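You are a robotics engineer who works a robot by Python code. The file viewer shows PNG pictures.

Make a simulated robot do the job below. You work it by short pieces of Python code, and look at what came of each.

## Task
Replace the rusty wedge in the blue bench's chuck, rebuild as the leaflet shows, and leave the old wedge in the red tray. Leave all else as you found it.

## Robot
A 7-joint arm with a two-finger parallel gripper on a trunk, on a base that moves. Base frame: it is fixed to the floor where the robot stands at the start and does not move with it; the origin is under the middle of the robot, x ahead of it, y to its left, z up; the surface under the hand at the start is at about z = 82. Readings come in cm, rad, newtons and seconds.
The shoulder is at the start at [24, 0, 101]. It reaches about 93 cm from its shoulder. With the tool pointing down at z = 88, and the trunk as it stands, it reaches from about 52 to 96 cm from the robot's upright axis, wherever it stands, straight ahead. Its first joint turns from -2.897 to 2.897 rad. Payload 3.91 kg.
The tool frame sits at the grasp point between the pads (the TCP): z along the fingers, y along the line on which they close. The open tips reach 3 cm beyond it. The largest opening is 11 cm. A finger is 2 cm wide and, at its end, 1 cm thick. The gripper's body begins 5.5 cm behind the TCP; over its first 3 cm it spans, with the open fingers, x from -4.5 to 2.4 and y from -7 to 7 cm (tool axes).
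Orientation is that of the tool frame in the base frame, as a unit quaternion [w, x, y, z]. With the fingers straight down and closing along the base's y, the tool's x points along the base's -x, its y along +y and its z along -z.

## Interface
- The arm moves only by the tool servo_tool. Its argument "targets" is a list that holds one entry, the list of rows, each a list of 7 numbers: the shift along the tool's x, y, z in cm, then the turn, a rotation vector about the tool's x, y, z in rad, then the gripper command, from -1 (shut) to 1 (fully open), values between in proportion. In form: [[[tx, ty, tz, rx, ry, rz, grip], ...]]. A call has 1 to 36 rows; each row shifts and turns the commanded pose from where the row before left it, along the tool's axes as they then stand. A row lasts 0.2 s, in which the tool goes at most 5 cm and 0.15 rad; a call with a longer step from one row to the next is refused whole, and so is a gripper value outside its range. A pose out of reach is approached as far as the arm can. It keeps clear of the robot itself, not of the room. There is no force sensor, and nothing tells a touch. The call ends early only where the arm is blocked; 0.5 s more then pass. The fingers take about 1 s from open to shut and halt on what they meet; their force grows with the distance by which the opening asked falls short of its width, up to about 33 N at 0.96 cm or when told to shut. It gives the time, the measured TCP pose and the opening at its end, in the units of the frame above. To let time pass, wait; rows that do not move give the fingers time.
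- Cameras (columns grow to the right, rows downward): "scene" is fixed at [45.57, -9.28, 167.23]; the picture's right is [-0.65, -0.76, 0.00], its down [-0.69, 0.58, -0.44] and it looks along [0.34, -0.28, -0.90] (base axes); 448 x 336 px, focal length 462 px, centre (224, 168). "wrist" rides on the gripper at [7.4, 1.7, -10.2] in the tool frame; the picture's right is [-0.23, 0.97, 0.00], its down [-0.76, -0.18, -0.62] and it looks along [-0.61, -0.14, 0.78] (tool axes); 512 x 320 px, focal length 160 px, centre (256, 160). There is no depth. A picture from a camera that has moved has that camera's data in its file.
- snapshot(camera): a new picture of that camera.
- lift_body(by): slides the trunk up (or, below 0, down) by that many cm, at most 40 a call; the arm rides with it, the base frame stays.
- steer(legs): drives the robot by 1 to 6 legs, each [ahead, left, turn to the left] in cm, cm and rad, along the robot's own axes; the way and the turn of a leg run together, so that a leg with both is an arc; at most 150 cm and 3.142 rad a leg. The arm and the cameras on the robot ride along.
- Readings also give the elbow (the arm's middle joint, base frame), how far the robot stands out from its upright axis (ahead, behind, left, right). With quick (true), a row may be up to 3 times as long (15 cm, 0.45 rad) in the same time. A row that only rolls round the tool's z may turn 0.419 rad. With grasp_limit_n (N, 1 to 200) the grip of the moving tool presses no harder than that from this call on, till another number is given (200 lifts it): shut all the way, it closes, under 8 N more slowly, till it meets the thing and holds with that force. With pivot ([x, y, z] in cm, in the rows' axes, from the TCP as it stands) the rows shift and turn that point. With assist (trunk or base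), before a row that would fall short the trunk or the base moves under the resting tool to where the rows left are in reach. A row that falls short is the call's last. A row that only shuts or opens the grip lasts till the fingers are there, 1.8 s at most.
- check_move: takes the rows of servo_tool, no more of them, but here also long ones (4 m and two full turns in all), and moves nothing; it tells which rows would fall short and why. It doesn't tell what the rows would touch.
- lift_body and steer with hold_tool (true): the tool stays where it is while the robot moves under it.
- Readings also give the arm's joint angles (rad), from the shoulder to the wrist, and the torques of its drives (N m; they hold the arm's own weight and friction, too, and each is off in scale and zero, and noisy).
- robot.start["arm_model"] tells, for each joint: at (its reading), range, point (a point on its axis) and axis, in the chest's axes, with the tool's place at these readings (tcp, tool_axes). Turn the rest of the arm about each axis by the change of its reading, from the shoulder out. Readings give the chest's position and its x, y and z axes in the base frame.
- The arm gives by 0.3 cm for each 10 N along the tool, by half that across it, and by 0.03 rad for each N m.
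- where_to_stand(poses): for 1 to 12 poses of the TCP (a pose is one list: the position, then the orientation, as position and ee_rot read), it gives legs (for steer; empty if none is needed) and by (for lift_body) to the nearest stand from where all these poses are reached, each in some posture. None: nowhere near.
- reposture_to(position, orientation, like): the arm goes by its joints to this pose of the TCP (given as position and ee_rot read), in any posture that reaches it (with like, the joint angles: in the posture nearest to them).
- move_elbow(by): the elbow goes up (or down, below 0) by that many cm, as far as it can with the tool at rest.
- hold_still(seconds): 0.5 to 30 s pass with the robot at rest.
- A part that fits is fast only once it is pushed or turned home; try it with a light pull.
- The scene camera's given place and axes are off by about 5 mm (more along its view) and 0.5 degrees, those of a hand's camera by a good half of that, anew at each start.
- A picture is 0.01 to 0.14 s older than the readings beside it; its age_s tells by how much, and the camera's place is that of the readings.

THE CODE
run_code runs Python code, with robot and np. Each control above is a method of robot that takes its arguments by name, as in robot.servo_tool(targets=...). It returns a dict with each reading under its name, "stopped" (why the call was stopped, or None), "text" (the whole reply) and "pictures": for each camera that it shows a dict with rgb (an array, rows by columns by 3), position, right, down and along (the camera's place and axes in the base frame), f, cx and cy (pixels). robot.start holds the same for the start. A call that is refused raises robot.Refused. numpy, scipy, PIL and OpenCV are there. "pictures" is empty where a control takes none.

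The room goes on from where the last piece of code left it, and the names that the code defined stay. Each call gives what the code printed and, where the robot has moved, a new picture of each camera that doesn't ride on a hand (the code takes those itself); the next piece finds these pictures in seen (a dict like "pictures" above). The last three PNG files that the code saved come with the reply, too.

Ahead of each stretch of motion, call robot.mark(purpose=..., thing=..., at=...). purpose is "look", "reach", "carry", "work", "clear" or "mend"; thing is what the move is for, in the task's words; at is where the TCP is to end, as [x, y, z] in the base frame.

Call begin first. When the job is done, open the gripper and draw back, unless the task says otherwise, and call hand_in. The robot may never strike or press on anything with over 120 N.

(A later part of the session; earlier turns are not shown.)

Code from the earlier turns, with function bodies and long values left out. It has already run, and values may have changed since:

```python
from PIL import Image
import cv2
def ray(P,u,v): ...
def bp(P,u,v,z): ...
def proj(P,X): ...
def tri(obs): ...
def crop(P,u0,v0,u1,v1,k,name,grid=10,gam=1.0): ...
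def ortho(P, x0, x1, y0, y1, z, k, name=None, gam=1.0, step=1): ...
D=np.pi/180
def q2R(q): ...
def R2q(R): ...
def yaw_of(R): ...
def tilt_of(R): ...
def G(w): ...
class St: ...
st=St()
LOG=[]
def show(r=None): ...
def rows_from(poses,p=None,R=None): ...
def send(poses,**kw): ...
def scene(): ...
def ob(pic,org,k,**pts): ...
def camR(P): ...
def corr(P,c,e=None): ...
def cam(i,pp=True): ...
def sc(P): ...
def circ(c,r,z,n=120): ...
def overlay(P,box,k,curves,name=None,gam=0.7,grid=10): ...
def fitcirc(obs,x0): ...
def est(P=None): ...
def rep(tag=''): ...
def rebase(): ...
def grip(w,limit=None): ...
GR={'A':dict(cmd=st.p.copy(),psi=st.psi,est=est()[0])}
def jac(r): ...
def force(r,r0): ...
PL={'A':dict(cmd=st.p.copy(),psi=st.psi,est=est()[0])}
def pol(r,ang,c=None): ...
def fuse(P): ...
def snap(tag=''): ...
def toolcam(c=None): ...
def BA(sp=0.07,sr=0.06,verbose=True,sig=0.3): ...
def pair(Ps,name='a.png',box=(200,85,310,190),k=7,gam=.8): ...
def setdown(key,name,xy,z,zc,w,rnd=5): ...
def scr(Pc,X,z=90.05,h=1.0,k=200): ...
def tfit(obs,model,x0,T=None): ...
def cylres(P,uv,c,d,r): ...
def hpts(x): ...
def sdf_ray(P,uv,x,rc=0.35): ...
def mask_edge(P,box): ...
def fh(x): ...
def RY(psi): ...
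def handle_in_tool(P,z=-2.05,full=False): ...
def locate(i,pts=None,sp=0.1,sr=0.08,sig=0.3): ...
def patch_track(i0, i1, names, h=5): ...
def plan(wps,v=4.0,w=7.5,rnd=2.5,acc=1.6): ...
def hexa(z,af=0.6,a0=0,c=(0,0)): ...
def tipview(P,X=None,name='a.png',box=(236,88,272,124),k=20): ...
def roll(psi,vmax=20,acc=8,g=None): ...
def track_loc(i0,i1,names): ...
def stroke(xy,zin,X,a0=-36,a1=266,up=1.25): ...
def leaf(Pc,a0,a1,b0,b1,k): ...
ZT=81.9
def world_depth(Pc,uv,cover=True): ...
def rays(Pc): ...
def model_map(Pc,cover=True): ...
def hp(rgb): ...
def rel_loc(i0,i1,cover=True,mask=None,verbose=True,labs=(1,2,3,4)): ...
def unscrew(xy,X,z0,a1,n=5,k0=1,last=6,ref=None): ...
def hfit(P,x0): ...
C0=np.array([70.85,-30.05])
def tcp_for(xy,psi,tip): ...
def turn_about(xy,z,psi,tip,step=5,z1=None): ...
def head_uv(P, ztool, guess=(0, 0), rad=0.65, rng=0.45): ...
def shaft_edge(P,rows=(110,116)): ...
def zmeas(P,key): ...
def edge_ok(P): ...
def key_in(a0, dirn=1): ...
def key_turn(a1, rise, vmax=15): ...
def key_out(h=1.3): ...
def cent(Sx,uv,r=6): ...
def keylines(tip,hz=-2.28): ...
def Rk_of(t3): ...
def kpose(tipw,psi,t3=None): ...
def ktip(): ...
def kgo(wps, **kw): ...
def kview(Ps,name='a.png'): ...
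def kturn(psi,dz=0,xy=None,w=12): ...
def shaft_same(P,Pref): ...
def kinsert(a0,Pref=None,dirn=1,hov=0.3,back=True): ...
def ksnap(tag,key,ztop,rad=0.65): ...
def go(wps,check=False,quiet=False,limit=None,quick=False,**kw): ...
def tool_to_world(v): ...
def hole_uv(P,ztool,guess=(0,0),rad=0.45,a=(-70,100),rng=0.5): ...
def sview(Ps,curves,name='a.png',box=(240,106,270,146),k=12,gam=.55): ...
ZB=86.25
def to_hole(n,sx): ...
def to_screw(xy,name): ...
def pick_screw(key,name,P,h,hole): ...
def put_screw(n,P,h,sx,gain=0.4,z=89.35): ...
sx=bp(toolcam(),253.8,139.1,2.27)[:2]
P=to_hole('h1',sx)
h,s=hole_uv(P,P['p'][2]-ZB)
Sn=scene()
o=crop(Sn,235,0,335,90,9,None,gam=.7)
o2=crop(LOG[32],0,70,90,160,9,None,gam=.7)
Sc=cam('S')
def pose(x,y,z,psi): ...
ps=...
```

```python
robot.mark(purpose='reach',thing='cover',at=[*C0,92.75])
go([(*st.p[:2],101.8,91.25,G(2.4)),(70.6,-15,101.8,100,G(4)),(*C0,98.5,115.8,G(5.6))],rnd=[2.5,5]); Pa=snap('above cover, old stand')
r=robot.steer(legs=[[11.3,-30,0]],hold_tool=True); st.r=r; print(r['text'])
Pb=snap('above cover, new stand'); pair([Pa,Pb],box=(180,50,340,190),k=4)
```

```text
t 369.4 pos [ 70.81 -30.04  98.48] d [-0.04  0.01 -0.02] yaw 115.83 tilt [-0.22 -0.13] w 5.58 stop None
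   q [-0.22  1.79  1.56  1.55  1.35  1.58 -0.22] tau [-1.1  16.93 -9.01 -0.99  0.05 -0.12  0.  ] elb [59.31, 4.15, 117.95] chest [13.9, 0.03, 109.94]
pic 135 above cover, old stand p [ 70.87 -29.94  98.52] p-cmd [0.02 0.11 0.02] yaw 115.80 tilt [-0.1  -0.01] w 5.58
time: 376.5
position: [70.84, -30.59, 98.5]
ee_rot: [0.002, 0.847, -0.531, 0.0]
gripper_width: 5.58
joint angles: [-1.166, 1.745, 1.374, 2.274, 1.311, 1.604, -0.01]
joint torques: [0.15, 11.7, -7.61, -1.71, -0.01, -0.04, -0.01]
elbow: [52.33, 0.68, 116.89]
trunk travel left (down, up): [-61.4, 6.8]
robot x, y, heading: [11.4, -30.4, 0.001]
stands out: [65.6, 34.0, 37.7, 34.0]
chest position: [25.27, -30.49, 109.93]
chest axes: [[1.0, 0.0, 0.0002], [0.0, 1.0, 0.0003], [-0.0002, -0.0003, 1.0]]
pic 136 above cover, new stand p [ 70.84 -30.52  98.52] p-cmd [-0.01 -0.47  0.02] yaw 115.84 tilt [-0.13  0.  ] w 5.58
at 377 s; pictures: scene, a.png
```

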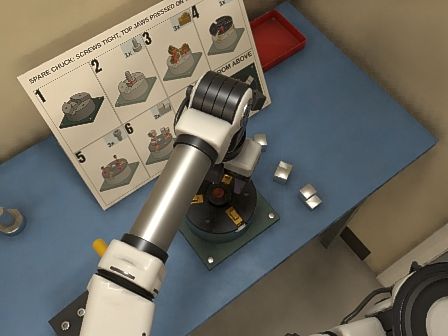

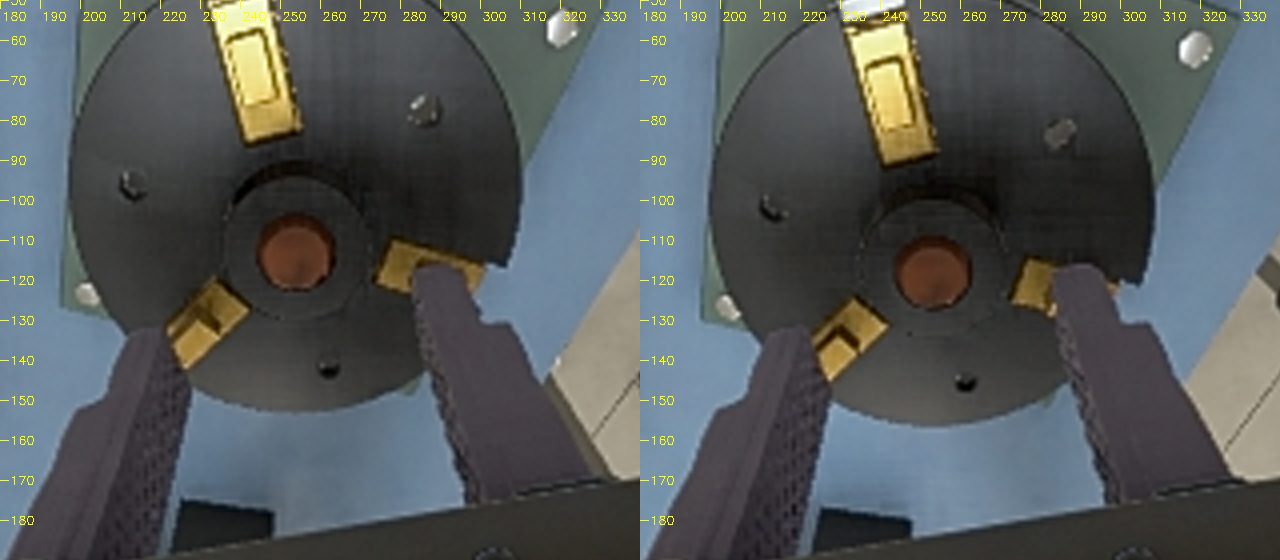

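```python
HM0=np.ones((320,512),np.uint8)*255
cv2.fillPoly(HM0,[np.array([(45,320),(95,245),(128,197),(178,185),(192,145),(208,124),(228,124),(236,150),(232,180),(280,172),(272,112),(296,110),(312,128),(330,160),(380,158),(418,200),(425,212),(512,305),(512,320)],np.int32)],0)
rel_loc(135,136,mask=HM0)
for j in (135,136): print(bp(cam(j),*({135:(253.8,113.8),136:(253.4,118.5)}[j]),91.1))
st.p=st.p+[0,-0.5,0]
go([(70.83,-30.05,96.5,115.8,G(5.4)),(70.83,-30.05,92.68,115.8,G(5.0))],v=1.5,acc=.7,rnd=1.0); r0=st.r
P=snap('at boss'); T=toolcam(); T['rgb']=P['rgb']; zt=P['p'][2]
overlay(T,(200,85,310,190),8,[circ((0,0),2.1,zt-90.6),circ((0,0),1.0,zt-91.1)],'a.png',gam=.6)
```

```text
136 above cover, new stand n [  0 107   9  27] med 0.05 tcp [70.899, -30.531, 98.507] yaw 115.80 tilt [-0.05 -0.09] tip [ 70.89 -30.55  87.31]
[ 70.91 -30.11  91.1 ]
[ 70.87 -30.15  91.1 ]
t 378.7 pos [ 70.66 -29.99  92.68] d [-0.17  0.06  0.  ] yaw 115.83 tilt [-0.22 -0.13] w 5.03 stop None
   q [-1.18  1.68  1.52  2.31  1.45  1.53 -0.02] tau [ 0.33 11.85 -7.97 -0.15 -0.19 -0.02 -0.05] elb [52.23, 1.01, 114.15] chest [25.29, -30.46, 109.93]
pic 137 at boss p [ 70.7  -30.    92.73] p-cmd [-0.13  0.05  0.05] yaw 115.84 tilt [-0.06 -0.03] w 5.03
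at 379 s; pictures: scene, a.png
```

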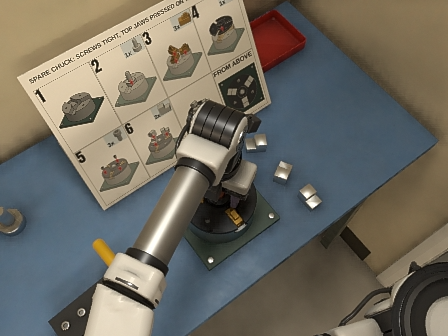

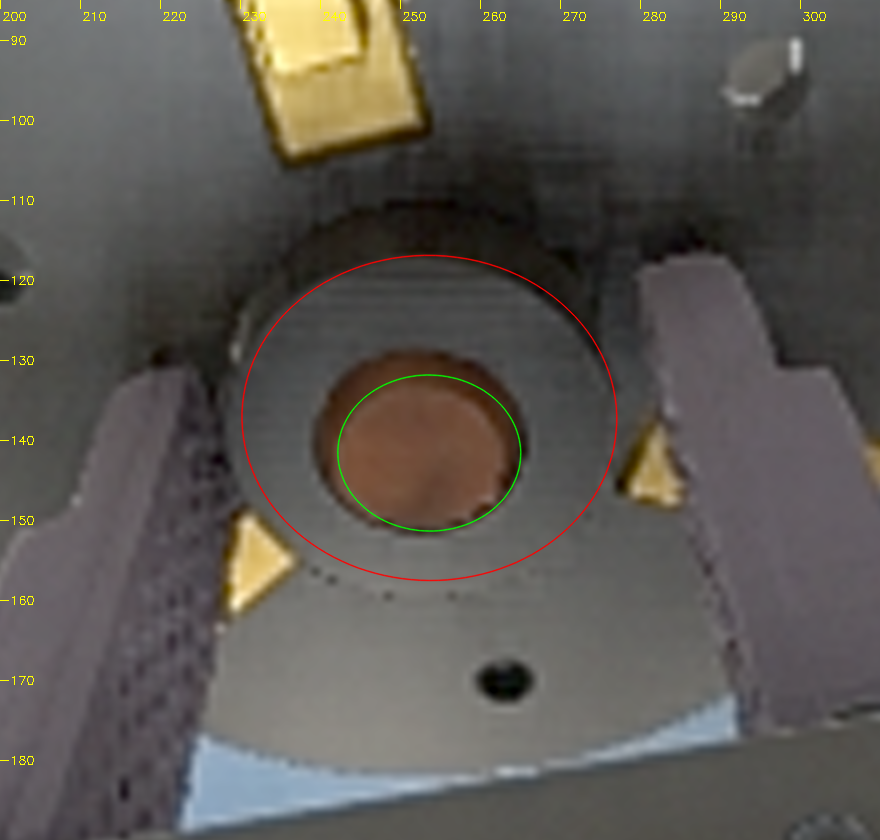

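```python
go([(70.9,-30.03,92.68,115.8,G(4.6))],v=0.3,acc=.4,quiet=True); r0=st.r
grip(None); P1=snap('cover gripped'); print('F',force(st.r,r0)); GR['cover']=dict(cmd=st.p.copy(),psi=st.psi,est=P1['p'],pic=len(LOG)-1)
robot.mark(purpose='carry',thing='cover',at=[64,-59,86.4])
go([(70.9,-30.03,94.3,115.8,-1)],v=0.4,acc=.3,quiet=True); P2=snap('cover up 1.5'); print('F',force(st.r,r0))
pair([P1,P2],box=(165,20,345,190),k=4.3,gam=.6)
```

```text
pic 138 cover gripped p [ 70.75 -29.87  92.75] p-cmd [-0.15  0.16  0.07] yaw 115.96 tilt [-0.14 -0.09] w 4.28
F [-2.51  2.16 -2.63]
pic 139 cover up 1.5 p [ 70.89 -29.92  94.01] p-cmd [-0.01  0.11 -0.29] yaw 115.84 tilt [-0.27 -0.12] w 4.28
F [-0.47  0.31 -9.76]
at 382 s; pictures: scene, a.png
```

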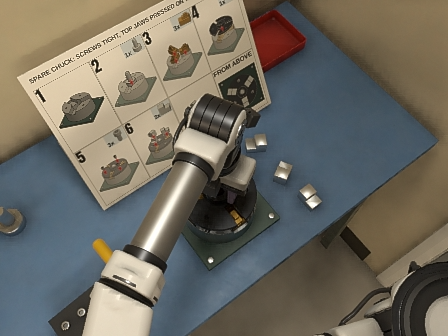

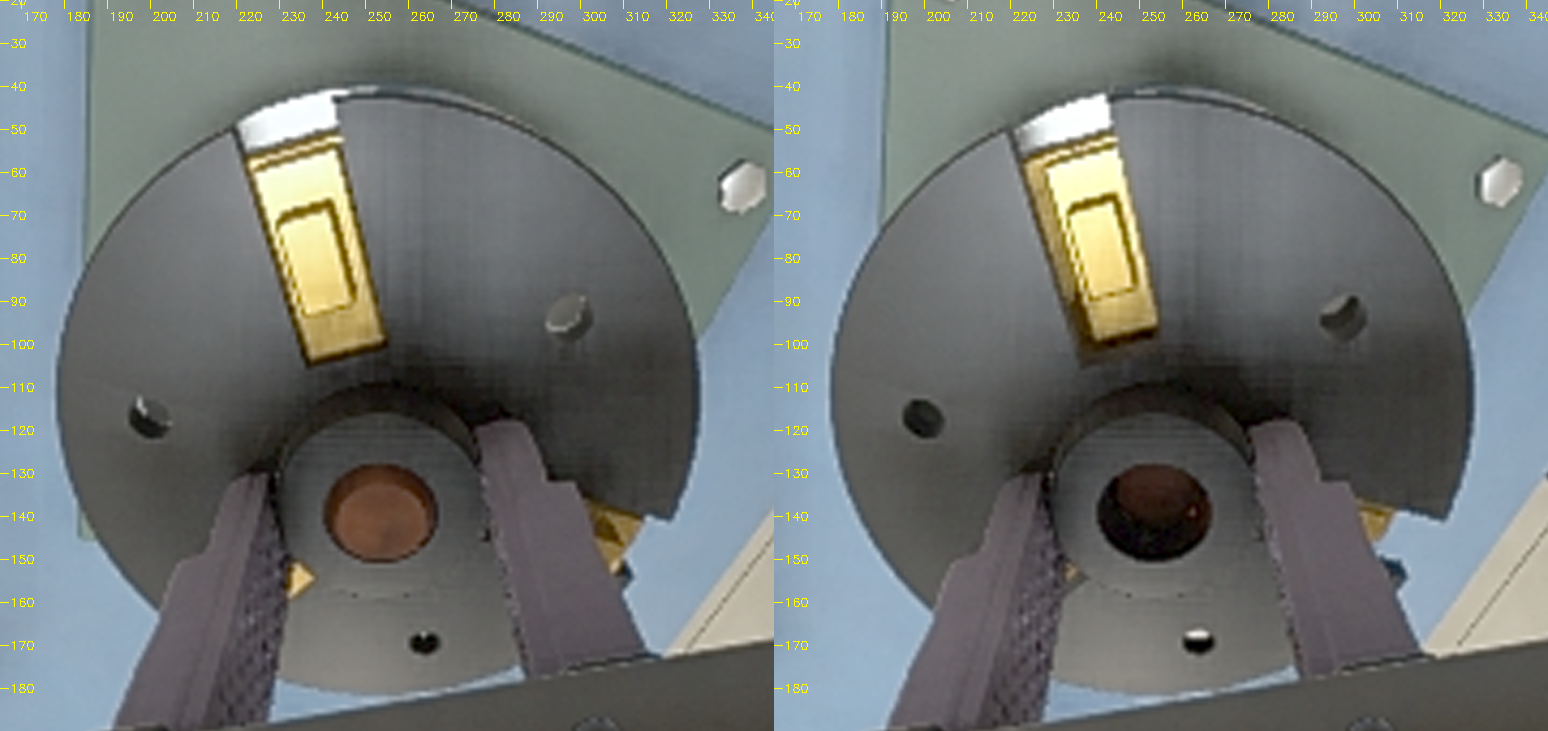

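```python
go([(70.9,-30.03,96.7,115.8,-1)],v=0.8,acc=.4,quiet=True); P3=snap('cover up 3.7'); print('F',force(st.r,r0)); GR['cover']['up']=[139,len(LOG)-1]
go([(70.9,-30.03,97.8,115.8,-1,1.0),(63.5,-58,96,115.8,-1,3.0),(63.5,-58,87.7,115.8,-1,1.5)],rnd=[1.0,5],acc=.8); r1=st.r
P4=snap('cover over table'); pair([P3,P4],box=(165,20,345,190),k=4.3,gam=.6)
Sn=scene(); crop(Sn,170,150,270,250,9,'c.png',gam=.7)
```

```text
pic 140 cover up 3.7 p [ 71.   -29.94  96.5 ] p-cmd [ 0.1   0.09 -0.2 ] yaw 115.94 tilt [-0.27 -0.05] w 4.28
F [  0.04  -0.02 -11.32]
t 387.5 pos [ 63.78 -58.13  87.78] d [ 0.28 -0.13  0.08] yaw 115.83 tilt [-0.22 -0.13] w 4.28 stop None
   q [-0.3   1.73  1.71  2.18  1.51  1.36 -0.74] tau [  0.08  13.62 -10.75  -0.73  -0.06   0.     0.05] elb [70.61, -23.36, 115.42] chest [25.25, -30.6, 110.24]
pic 141 cover over table p [ 63.68 -58.06  87.8 ] p-cmd [ 0.18 -0.06  0.1 ] yaw 115.80 tilt [-0.12 -0.07] w 4.28
at 387 s; pictures: scene, a.png, c.png
```

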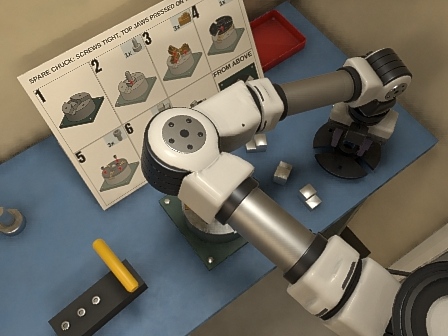

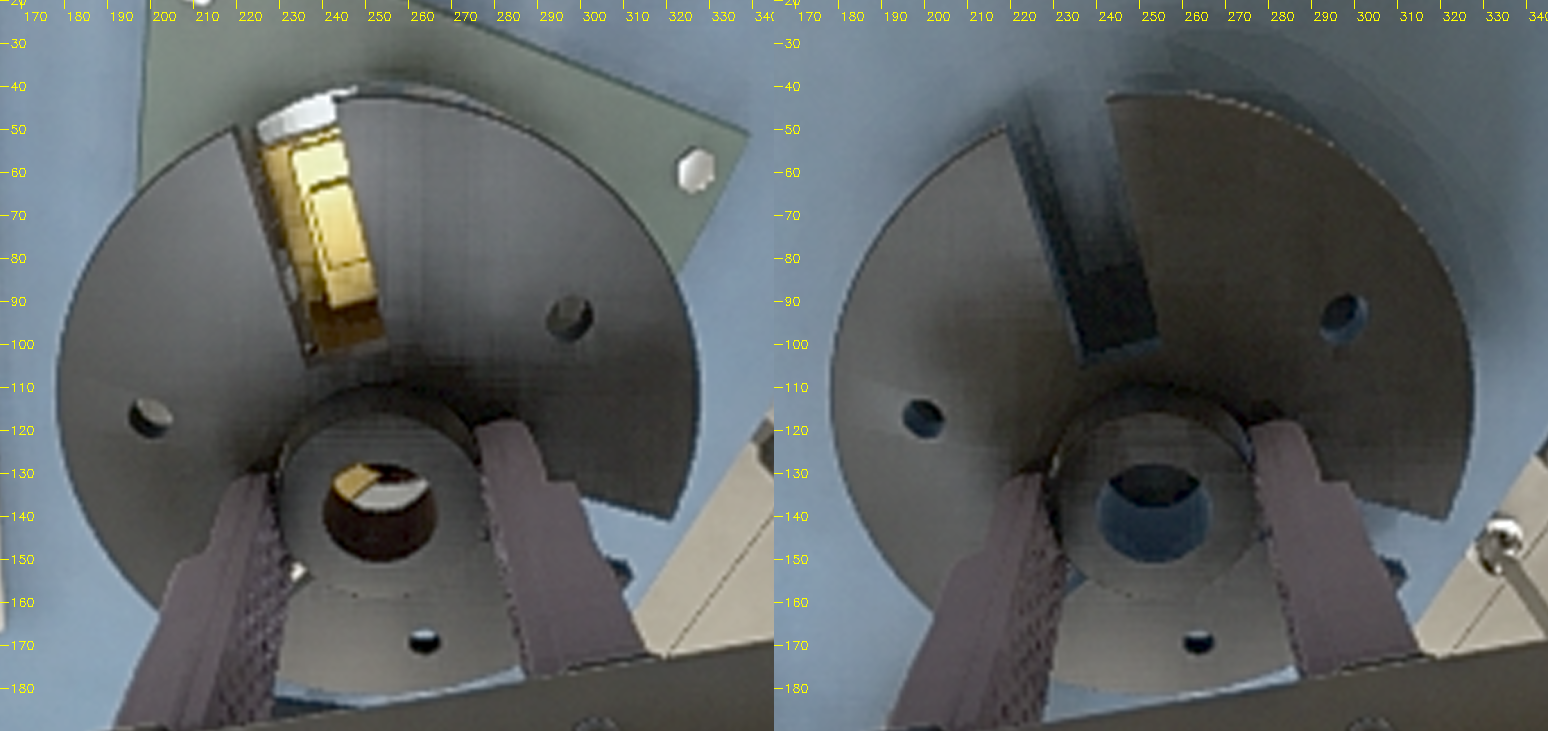

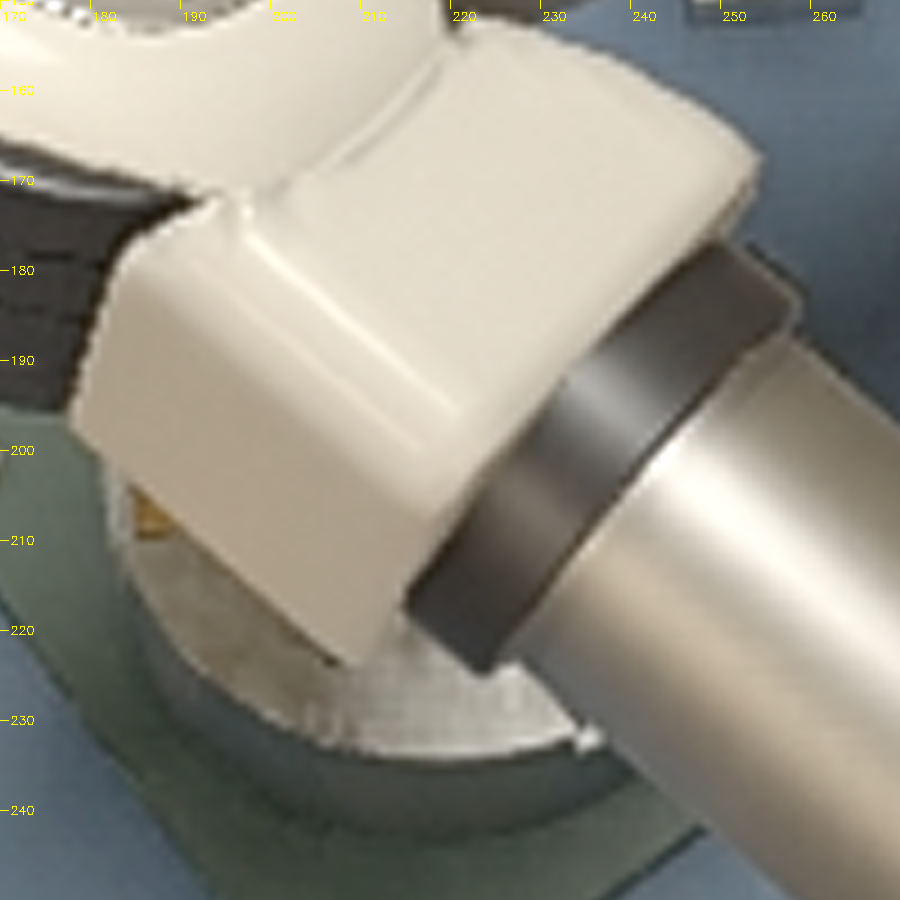

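```python
go([(63.5,-58,86.3,115.8,-1)],v=0.4,acc=.3); print('F',force(st.r,r1)); P=snap('cover down?')
```

```text
t 388.7 pos [ 63.53 -58.01  86.42] d [ 0.03 -0.01  0.12] yaw 115.83 tilt [-0.38 -0.17] w 4.28 stop None
   q [-0.3   1.72  1.74  2.18  1.54  1.35 -0.75] tau [  0.18  13.8  -10.88  -0.6   -0.08  -0.07   0.04] elb [70.26, -23.28, 115.04] chest [25.25, -30.6, 110.24]
F [ 0.21  0.25 -0.45]
pic 142 cover down? p [ 63.59 -57.94  86.44] p-cmd [0.09 0.06 0.14] yaw 115.82 tilt [-0.22 -0.1 ] w 4.28
at 389 s; pictures: scene
```

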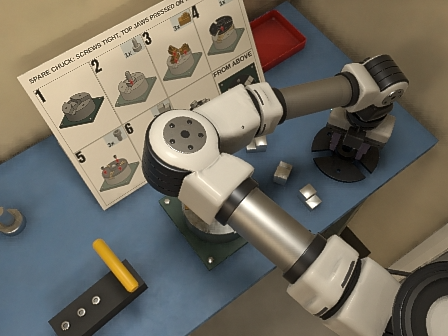

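```python
go([(63.5,-58,85.8,115.8,-1)],v=0.25,acc=.3); print('F',force(st.r,r1)); P=snap('cover down?')
```

```text
t 389.6 pos [ 63.6  -57.97  85.99] d [0.1  0.03 0.19] yaw 115.83 tilt [-0.22 -0.13] w 4.28 stop None
   q [-0.29  1.71  1.75  2.18  1.55  1.34 -0.75] tau [ -0.08  13.36 -10.12  -0.7   -0.15  -0.08   0.05] elb [70.43, -23.6, 114.62] chest [25.24, -30.59, 110.25]
F [0.36 0.15 1.66]
pic 143 cover down? p [ 63.58 -57.94  86.03] p-cmd [0.08 0.06 0.23] yaw 115.94 tilt [-0.07 -0.11] w 4.28
at 390 s; pictures: scene
```

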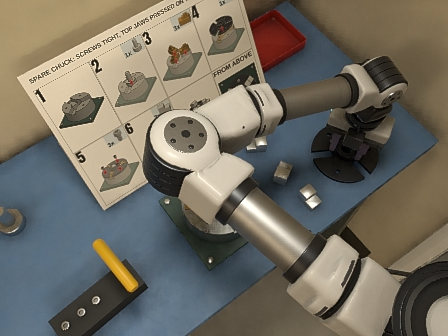

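```python
go([(63.5,-58,85.5,115.8,-1)],v=0.2,acc=.3,quiet=True); print('F',force(st.r,r1)); P1=snap('cover down'); PL['cover']=dict(cmd=st.p.copy(),psi=st.psi,est=P1['p'],pic=len(LOG)-1)
robot.mark(purpose='clear',thing='cover',at=[63.5,-58,92]); grip(5.4); P2=snap('cover released'); PL['cover']['rel']=len(LOG)-1
q=pol(4.5,-64.2)
robot.mark(purpose='reach',thing='right base jaw',at=[*q,91.7])
go([(63.5,-58,96,115.8,G(5.4)),(*q,96.5,115.8,G(4.6))],rnd=6)
P=snap('above c'); crop(P,176,50,336,190,9,'a.png',gam=.75)
Sn=scene(); crop(Sn,170,150,270,250,8,'c.png',gam=.7)
```

```text
F [ 0.72 -2.97 10.48]
pic 144 cover down p [ 63.57 -57.93  86.03] p-cmd [0.07 0.07 0.53] yaw 115.96 tilt [-0.03 -0.17] w 4.28
pic 145 cover released p [ 63.52 -57.98  85.78] p-cmd [0.02 0.02 0.28] yaw 115.81 tilt [ 0.05 -0.04] w 5.38
t 394.5 pos [ 72.81 -34.19  96.51] d [ 0.   -0.09  0.01] yaw 115.58 tilt [-0.32 -0.07] w 4.57 stop None
   q [-1.04  1.76  1.46  2.22  1.35  1.55 -0.07] tau [ 0.54 11.69 -7.94 -1.46 -0.08 -0.05 -0.07] elb [56.15, -1.89, 117.12] chest [25.21, -30.58, 110.29]
pic 146 above c p [ 72.87 -34.1   96.53] p-cmd [ 0.06 -0.    0.03] yaw 115.70 tilt [-0.25 -0.12] w 4.57
at 395 s; pictures: scene, a.png, c.png
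```

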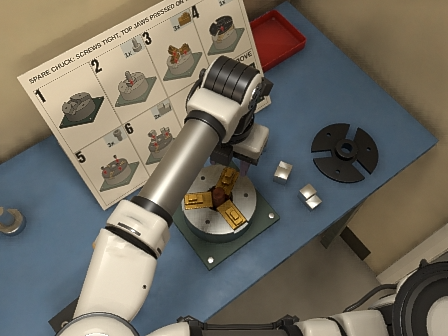

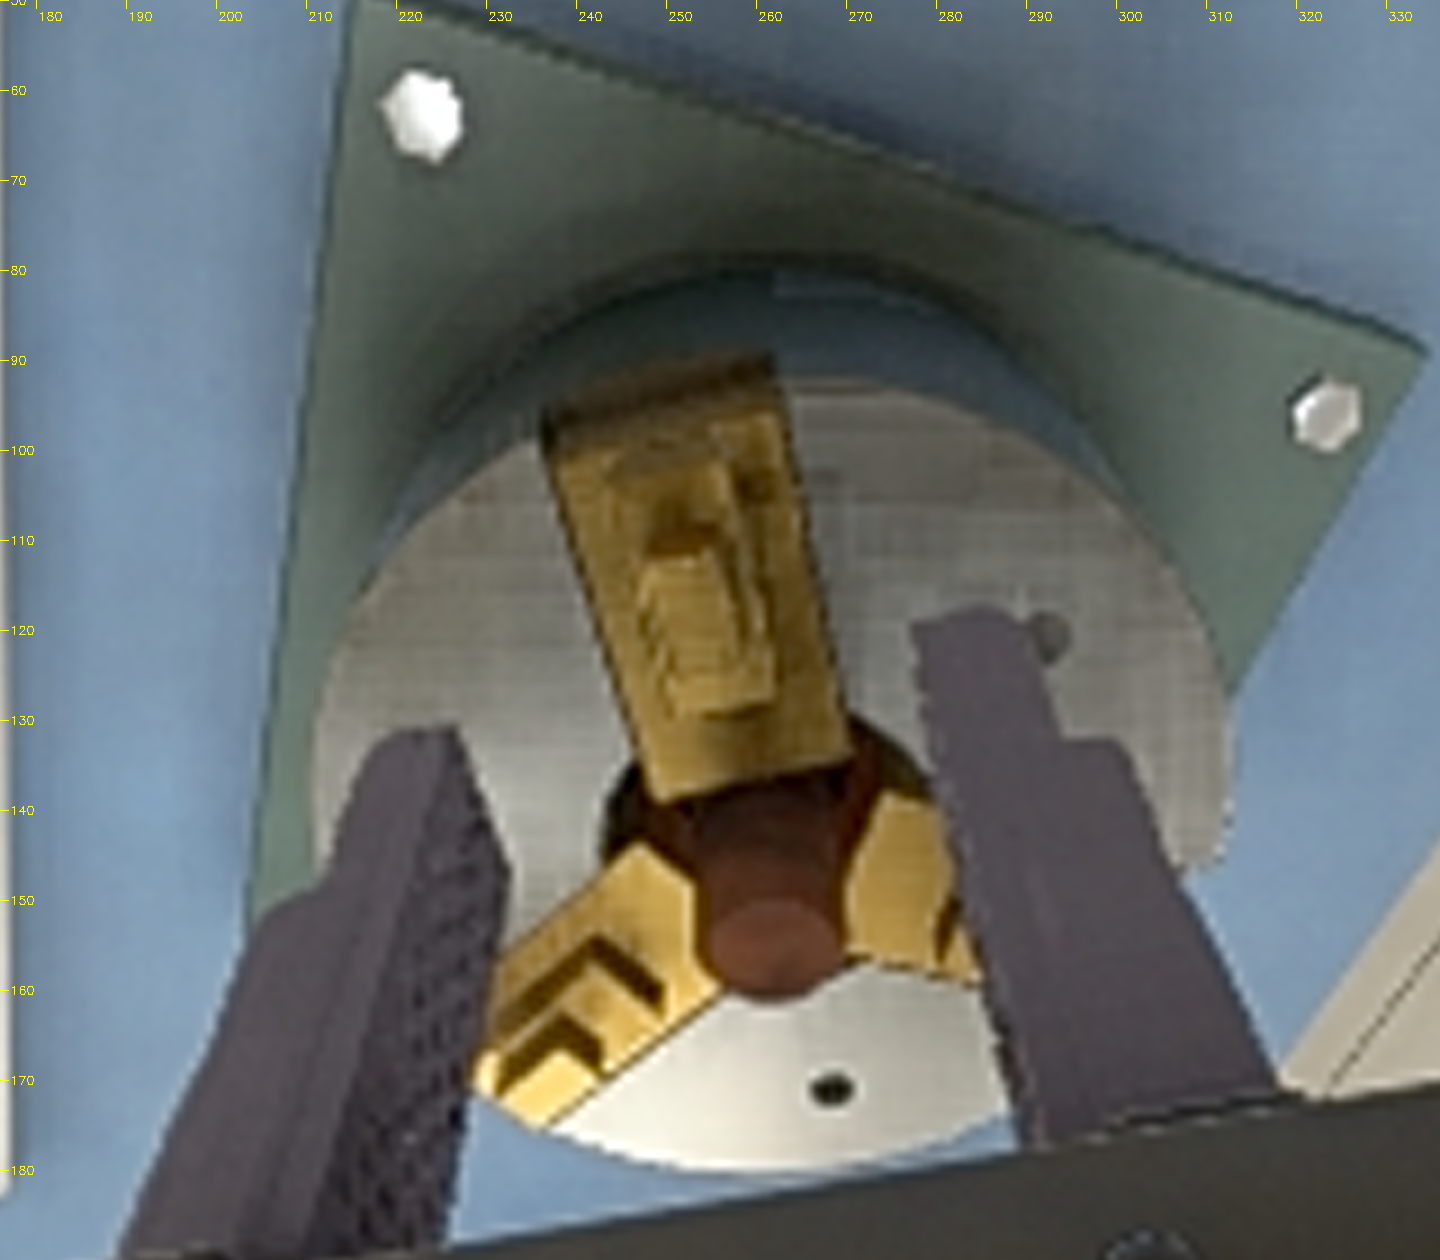

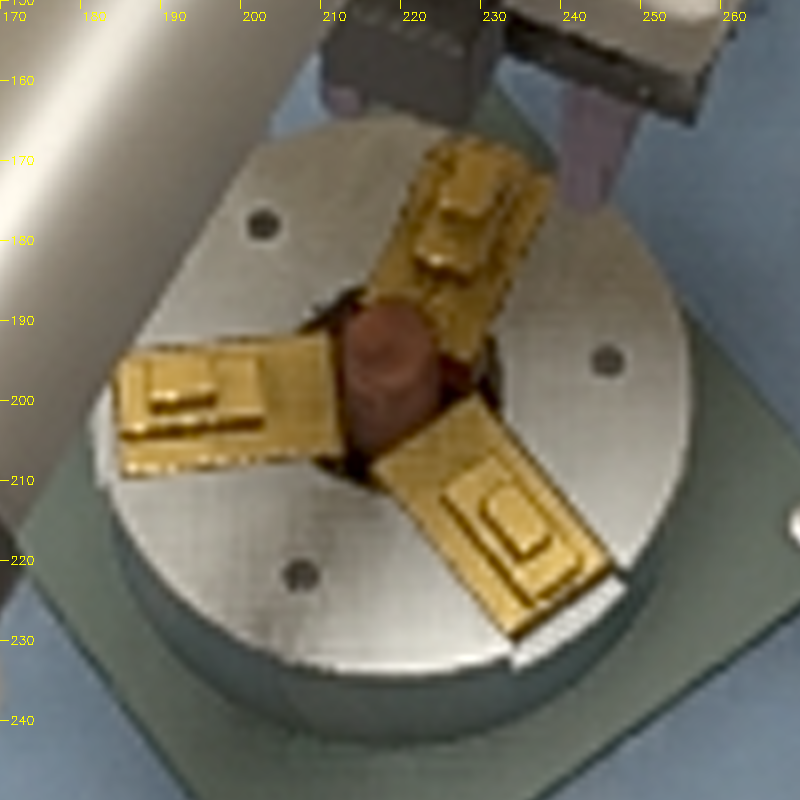

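```python
def tochuck(X,ang): 
    v=np.array(X)[:2]-C0; return np.array([v@[np.cos(ang*D),np.sin(ang*D)],v@[-np.sin(ang*D),np.cos(ang*D)]])
Pc=cam(146); Sc=sc(Sn); S10=Sn
for n,(u,v) in dict(il=(657,803),ir=(855,752),ol=(555,462),orr=(778,408)).items(): print(n,tochuck(bp(Pc,176+u/9,50+v/9,88.6),-64.2))
for n,(u,v) in dict(hR=(1048,637),hL=(831,1089)).items(): print(n,bp(Pc,176+u/9,50+v/9,88.6))
for n,(u,v) in dict(hR=(608,361),hL=(301,574),hF=(263,225)).items(): print(n,bp(Sc,170+u/8,150+v/8,88.6))
for n,(u,v) in dict(a1=(472,393),a2=(371,463),a3=(516,640),a4=(613,563),rib1=(445,490),rib2=(535,598),rib3=(580,563),slot1=(512,668),slot2=(628,590)).items(): print(n,tochuck(bp(Sc,170+u/8,150+v/8,{'a':88.6,'r':89.35,'s':87.2}[n[0]]),175.8))
def box3(r0,r1,hw,z,ang,c=None):
    c=C0 if c is None else c; e=np.array([np.cos(ang*D),np.sin(ang*D)]); n=np.array([-e[1],e[0]])
    return np.array([np.r_[c+r*e+t*n,z] for r,t in [(r0,-hw),(r0,hw),(r1,hw),(r1,-hw),(r0,-hw)]])
def jawmodel(ang,c=None,dz=0): return [box3(1.35,6.4,1.5,88.6+dz,ang,c),box3(2.85,6.2,0.75,89.35+dz,ang,c),box3(4.1,5.7,0.48,89.9+dz,ang,c)]
cur=jawmodel(-64.2)+jawmodel(55.8)+jawmodel(175.8)
a=overlay(Pc,(215,80,295,185),8,cur); b=overlay(Sc,(180,160,255,244),10,cur); Image.fromarray(np.hstack([a,b])).save('a.png')
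```

```text
il [1.25 1.48]
ir [ 1.41 -1.49]
ol [6.34 1.47]
orr [ 6.34 -1.38]
hR [ 68.04 -34.24  88.6 ]
hL [ 68.71 -25.6   88.6 ]
hR [ 68.06 -34.23  88.6 ]
hL [ 68.66 -25.58  88.6 ]
hF [ 75.86 -30.39  88.6 ]
a1 [1.27 1.38]
a2 [ 1.29 -1.48]
a3 [ 6.58 -1.35]
a4 [6.42 1.48]
rib1 [ 3.03 -0.69]
rib2 [ 6.25 -0.6 ]
rib3 [6.18 0.7 ]
slot1 [ 6.7  -1.51]
slot2 [6.78 1.72]
at 395 s; pictures: a.png
```

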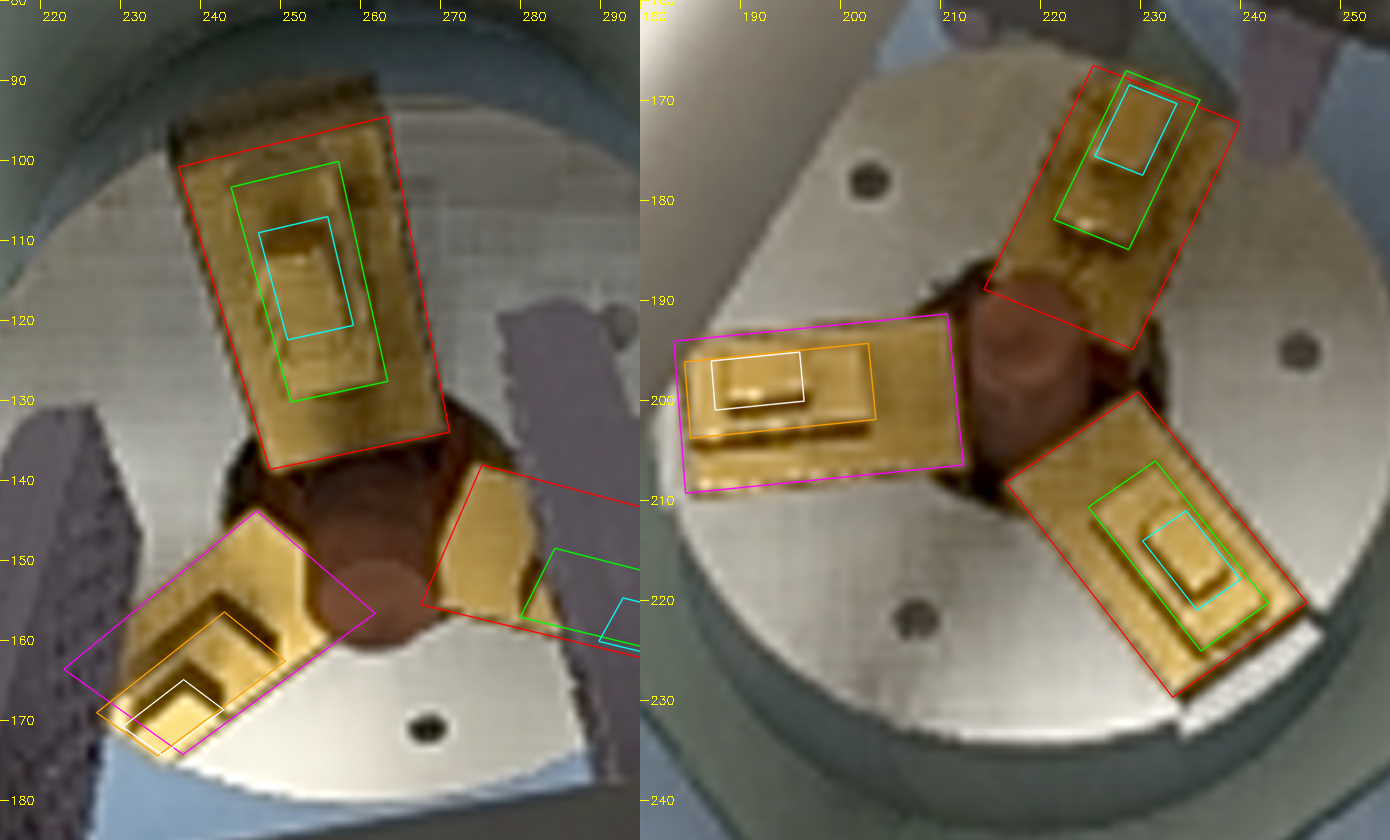

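```python
def jaw_in_tool(P,ang,flip,dz=0,c=None):
    Pc=cam(LOG.index(P) if False else [j for j,Q in enumerate(LOG) if Q is P][0]); return Pc
def jview(Ps,ang,name='a.png',box=(220,90,290,185),k=7,c=None,dz=0):
    ims=[]
    for P in Ps:
        i=[j for j,Q in enumerate(LOG) if Q is P][0]
        ims+=[crop(P,*box,k,None,gam=.65,grid=0),overlay(cam(i),box,k,jawmodel(ang,c,dz)[:2],gam=.65)]
    Image.fromarray(np.hstack(ims)).save(name)
def jawmodel(ang,c=None,dz=0): return [box3(1.3,6.38,1.45,88.6+dz,ang,c),box3(2.9,6.2,0.72,89.4+dz,ang,c),box3(3.9,5.45,0.48,90.05+dz,ang,c)]
q=pol(4.3,-64.2); r0=st.r
go([(*q,93.3,115.8,G(3.0)),(*q,91.95,115.8,G(2.4),0.5)],v=1.5,acc=.7,rnd=0.5); print('F',force(st.r,r0))
P=snap('at c open'); jview([P],-64.2); print(tochuck(P['p'],-64.2))
```

```text
t 396.8 pos [ 72.7  -33.95  91.91] d [-0.02 -0.03 -0.04] yaw 115.73 tilt [-0.04  0.16] w 2.88 stop None
   q [-1.03  1.71  1.57  2.25  1.46  1.49 -0.09] tau [ 0.13 12.34 -7.89 -0.43  0.    0.06 -0.03] elb [56.57, -1.68, 115.2] chest [25.21, -30.58, 110.29]
F [ 0.36 -0.56 -0.37]
pic 147 at c open p [ 72.64 -33.95  92.01] p-cmd [-0.08 -0.03  0.06] yaw 115.63 tilt [0.01 0.16] w 2.88
[ 4.29 -0.09]
at 397 s; pictures: scene, a.png
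```

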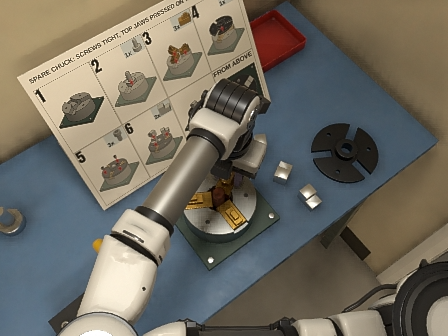

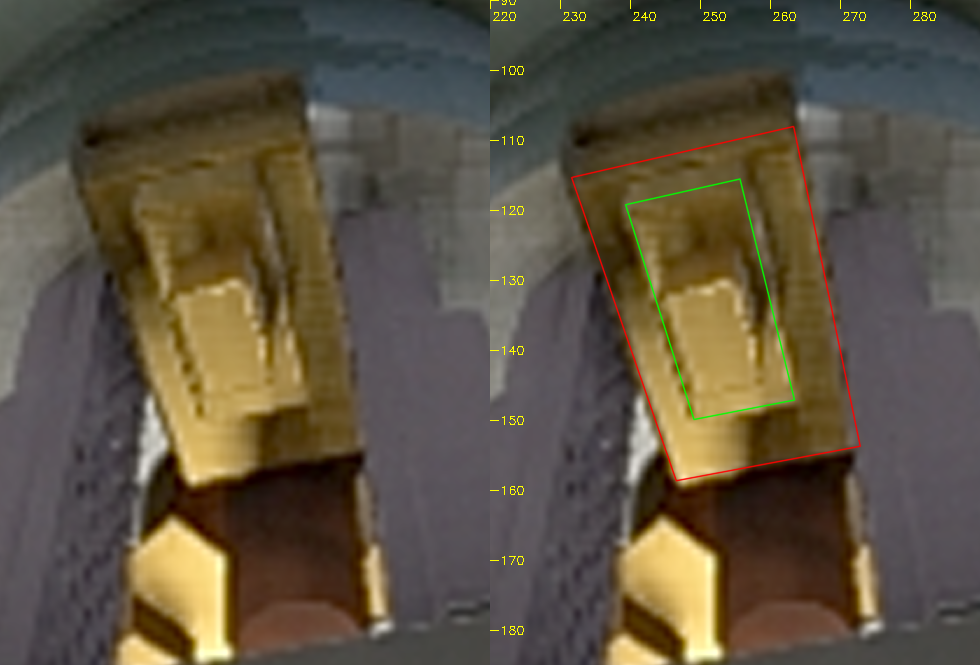

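```python
def take_base(key,name,ang,dt):
    n=np.array([-np.sin(ang*D),np.cos(ang*D)]); xy=st.p[:2]+dt*n
    go([(*xy,st.p[2]-0.08,st.psi,G(2.0))],v=0.3,acc=.4,quiet=True); r0=st.r
    grip(None); P1=snap(key+' gripped'); print('F',force(st.r,r0),tochuck(P1['p'],ang)); GR[key]=dict(cmd=st.p.copy(),psi=st.psi,est=P1['p'],pic=len(LOG)-1)
    robot.mark(purpose='carry',thing=name,at=[*BP[key],86.6])
    go([(*xy,st.p[2]+2.2,st.psi,-1)],v=0.5,acc=.3,quiet=True); P2=snap(key+' lifted'); print('F',force(st.r,r0)); GR[key]['up']=len(LOG)-1
    pair([P1,P2],box=(215,85,295,185),k=7,gam=.65)
BP={'a':(75.5,-52.5),'c':(75.5,-59.5),'b':(75.5,-66.5)}
take_base('c','right base jaw',-64.2,0.07)
```

```text
pic 148 c gripped p [ 72.77 -33.8   91.88] p-cmd [-0.01  0.09  0.01] yaw 115.65 tilt [-0.13  0.24] w 1.52
F [-0.22 -0.31  0.03] [4.21 0.1 ]
pic 149 c lifted p [ 72.82 -33.73  94.03] p-cmd [ 0.04  0.16 -0.04] yaw 115.64 tilt [-0.05  0.2 ] w 1.52
F [ 0.03 -0.22 -2.66]
at 400 s; pictures: scene, a.png
```

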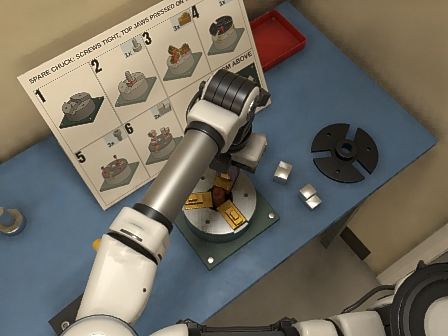

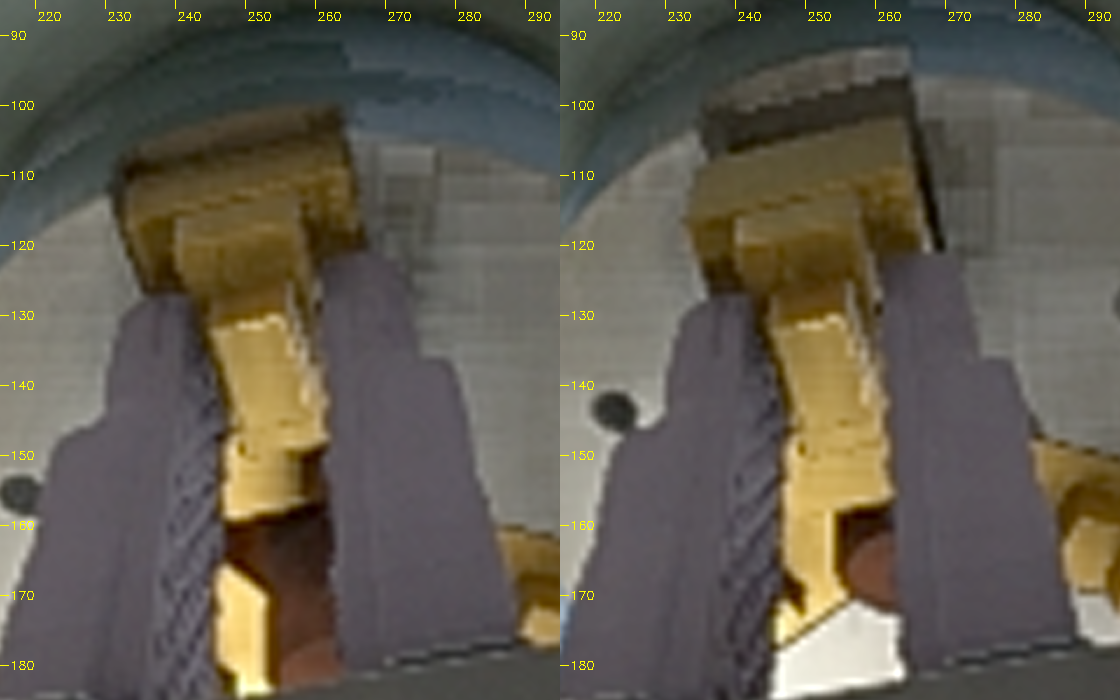

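```python
go([(*st.p[:2],96.3,115.8,-1,1.5),(*BP['c'],94,115.8,-1),(*BP['c'],88.2,115.8,-1,1.5)],rnd=[1.5,4],acc=1.0); r1=st.r; P0=snap('c over table')
for z in (87.0,86.6,86.2):
    go([(*BP['c'],z,115.8,-1)],v=0.4,acc=.4,quiet=True); P=snap('c down?'); F=force(st.r,r1); print(F)
    if F[2]>3: break
pair([P0,P],box=(215,85,295,185),k=6,gam=.65)
```

```text
t 403.1 pos [ 75.53 -59.51  88.25] d [ 0.03 -0.01  0.05] yaw 115.73 tilt [-0.09 -0.35] w 1.52 stop None
   q [-0.28  1.68  1.69  1.83  1.49  1.43 -0.41] tau [ -0.44  16.46 -10.28  -0.64   0.02  -0.07  -0.05] elb [70.53, -24.03, 113.29] chest [25.29, -30.58, 109.91]
pic 150 c over table p [ 75.54 -59.44  88.3 ] p-cmd [0.04 0.06 0.1 ] yaw 115.74 tilt [-0.11 -0.29] w 1.52
pic 151 c down? p [ 75.74 -59.43  87.17] p-cmd [0.24 0.07 0.17] yaw 115.70 tilt [-0.06 -0.27] w 1.52
[-0.13 -0.12  2.37]
pic 152 c down? p [ 75.72 -59.49  87.13] p-cmd [0.22 0.01 0.53] yaw 115.74 tilt [0.01 0.04] w 1.52
[ 2.29 -0.59 10.47]
at 405 s; pictures: scene, a.png
```

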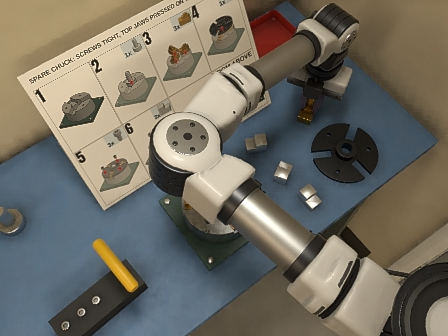

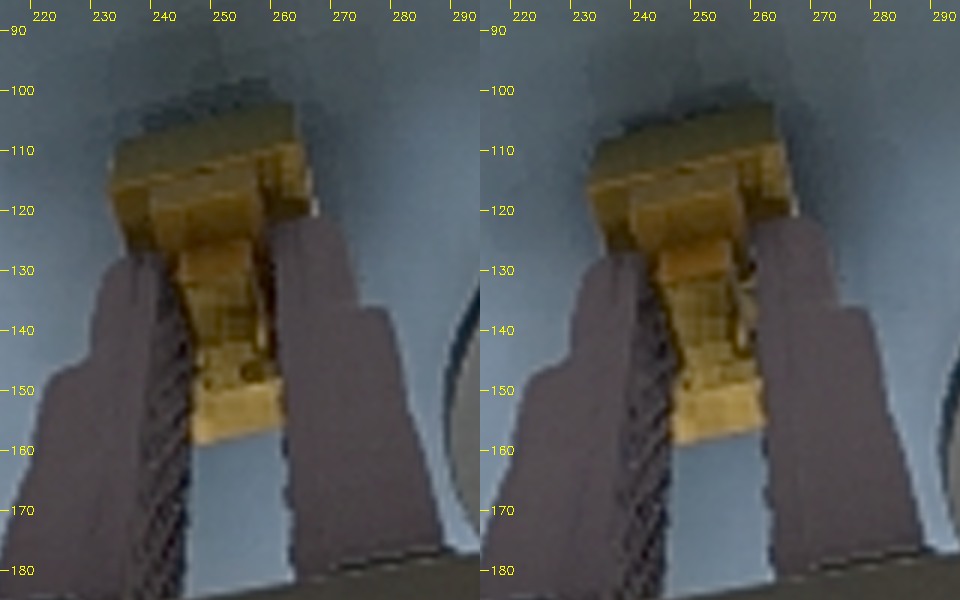

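```python
def release_base(key,name):
    robot.mark(purpose='clear',thing=name,at=[*st.p[:2],92]); grip(2.8); P=snap(key+' released'); PL[key]['rel']=len(LOG)-1; return P
def to_base(ang,psi,name):
    q=pol(4.3,ang); robot.mark(purpose='reach',thing=name,at=[*q,91.9])
    go([(*st.p[:2],96,st.psi,G(2.8)),(*q,96.5,psi,G(2.8)),(*q,93.4,psi,G(2.8),1.5),(*q,91.95,psi,G(2.6),0.5)],rnd=[5,2,0.5],w=8,quiet=True)
    P=snap('at '+name); print(tochuck(P['p'],ang)); return P
go([(*BP['c'],86.9,115.8,-1)],v=0.4,acc=.4,quiet=True); P=snap('c down'); PL['c']=dict(cmd=st.p.copy(),psi=st.psi,est=P['p'],pic=len(LOG)-1)
Pr=release_base('c','right base jaw')
P=to_base(55.8,55.8,'left base jaw'); jview([P],55.8,box=(215,85,285,180),k=6); crop(P,140,0,340,140,5,'b.png',gam=.7)
```

```text
pic 153 c down p [ 75.69 -59.48  87.14] p-cmd [0.19 0.02 0.24] yaw 115.76 tilt [-0.05 -0.06] w 1.52
pic 154 c released p [ 75.63 -59.48  87.11] p-cmd [0.13 0.02 0.21] yaw 115.75 tilt [-0.1  -0.04] w 2.83
pic 155 at left base jaw p [ 73.3  -26.4   91.94] p-cmd [ 0.03  0.09 -0.01] yaw 55.74 tilt [ 0.06 -0.33] w 2.65
[4.39 0.02]
at 411 s; pictures: scene, a.png, b.png
```

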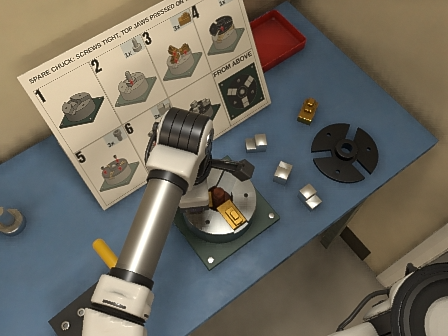

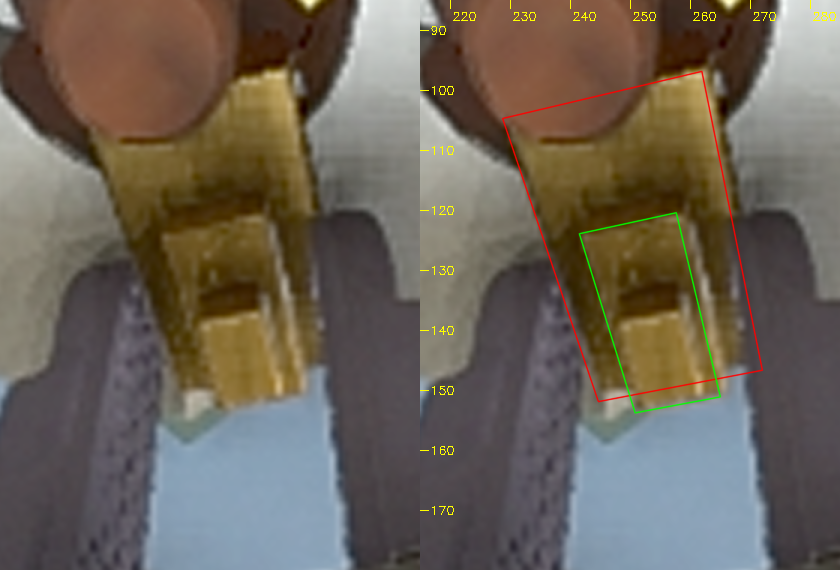

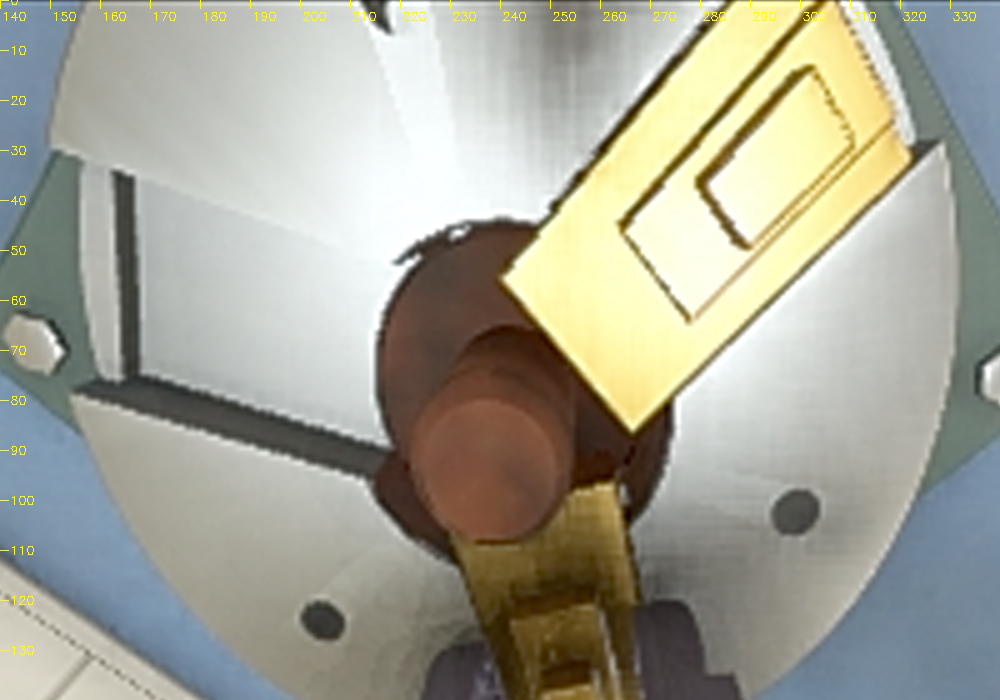

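```python
take_base('b','left base jaw',55.8,-0.04)
```

```text
pic 156 b gripped p [ 73.3  -26.39  91.83] p-cmd [ 0.    0.13 -0.04] yaw 55.82 tilt [-0.21 -0.14] w 1.53
F [-4.21  2.22 -1.41] [4.41 0.03]
pic 157 b lifted p [ 73.38 -26.5   94.12] p-cmd [0.08 0.02 0.05] yaw 55.76 tilt [ 0.08 -0.35] w 1.53
F [ 0.05 -0.42 -3.19]
at 414 s; pictures: scene, a.png
```

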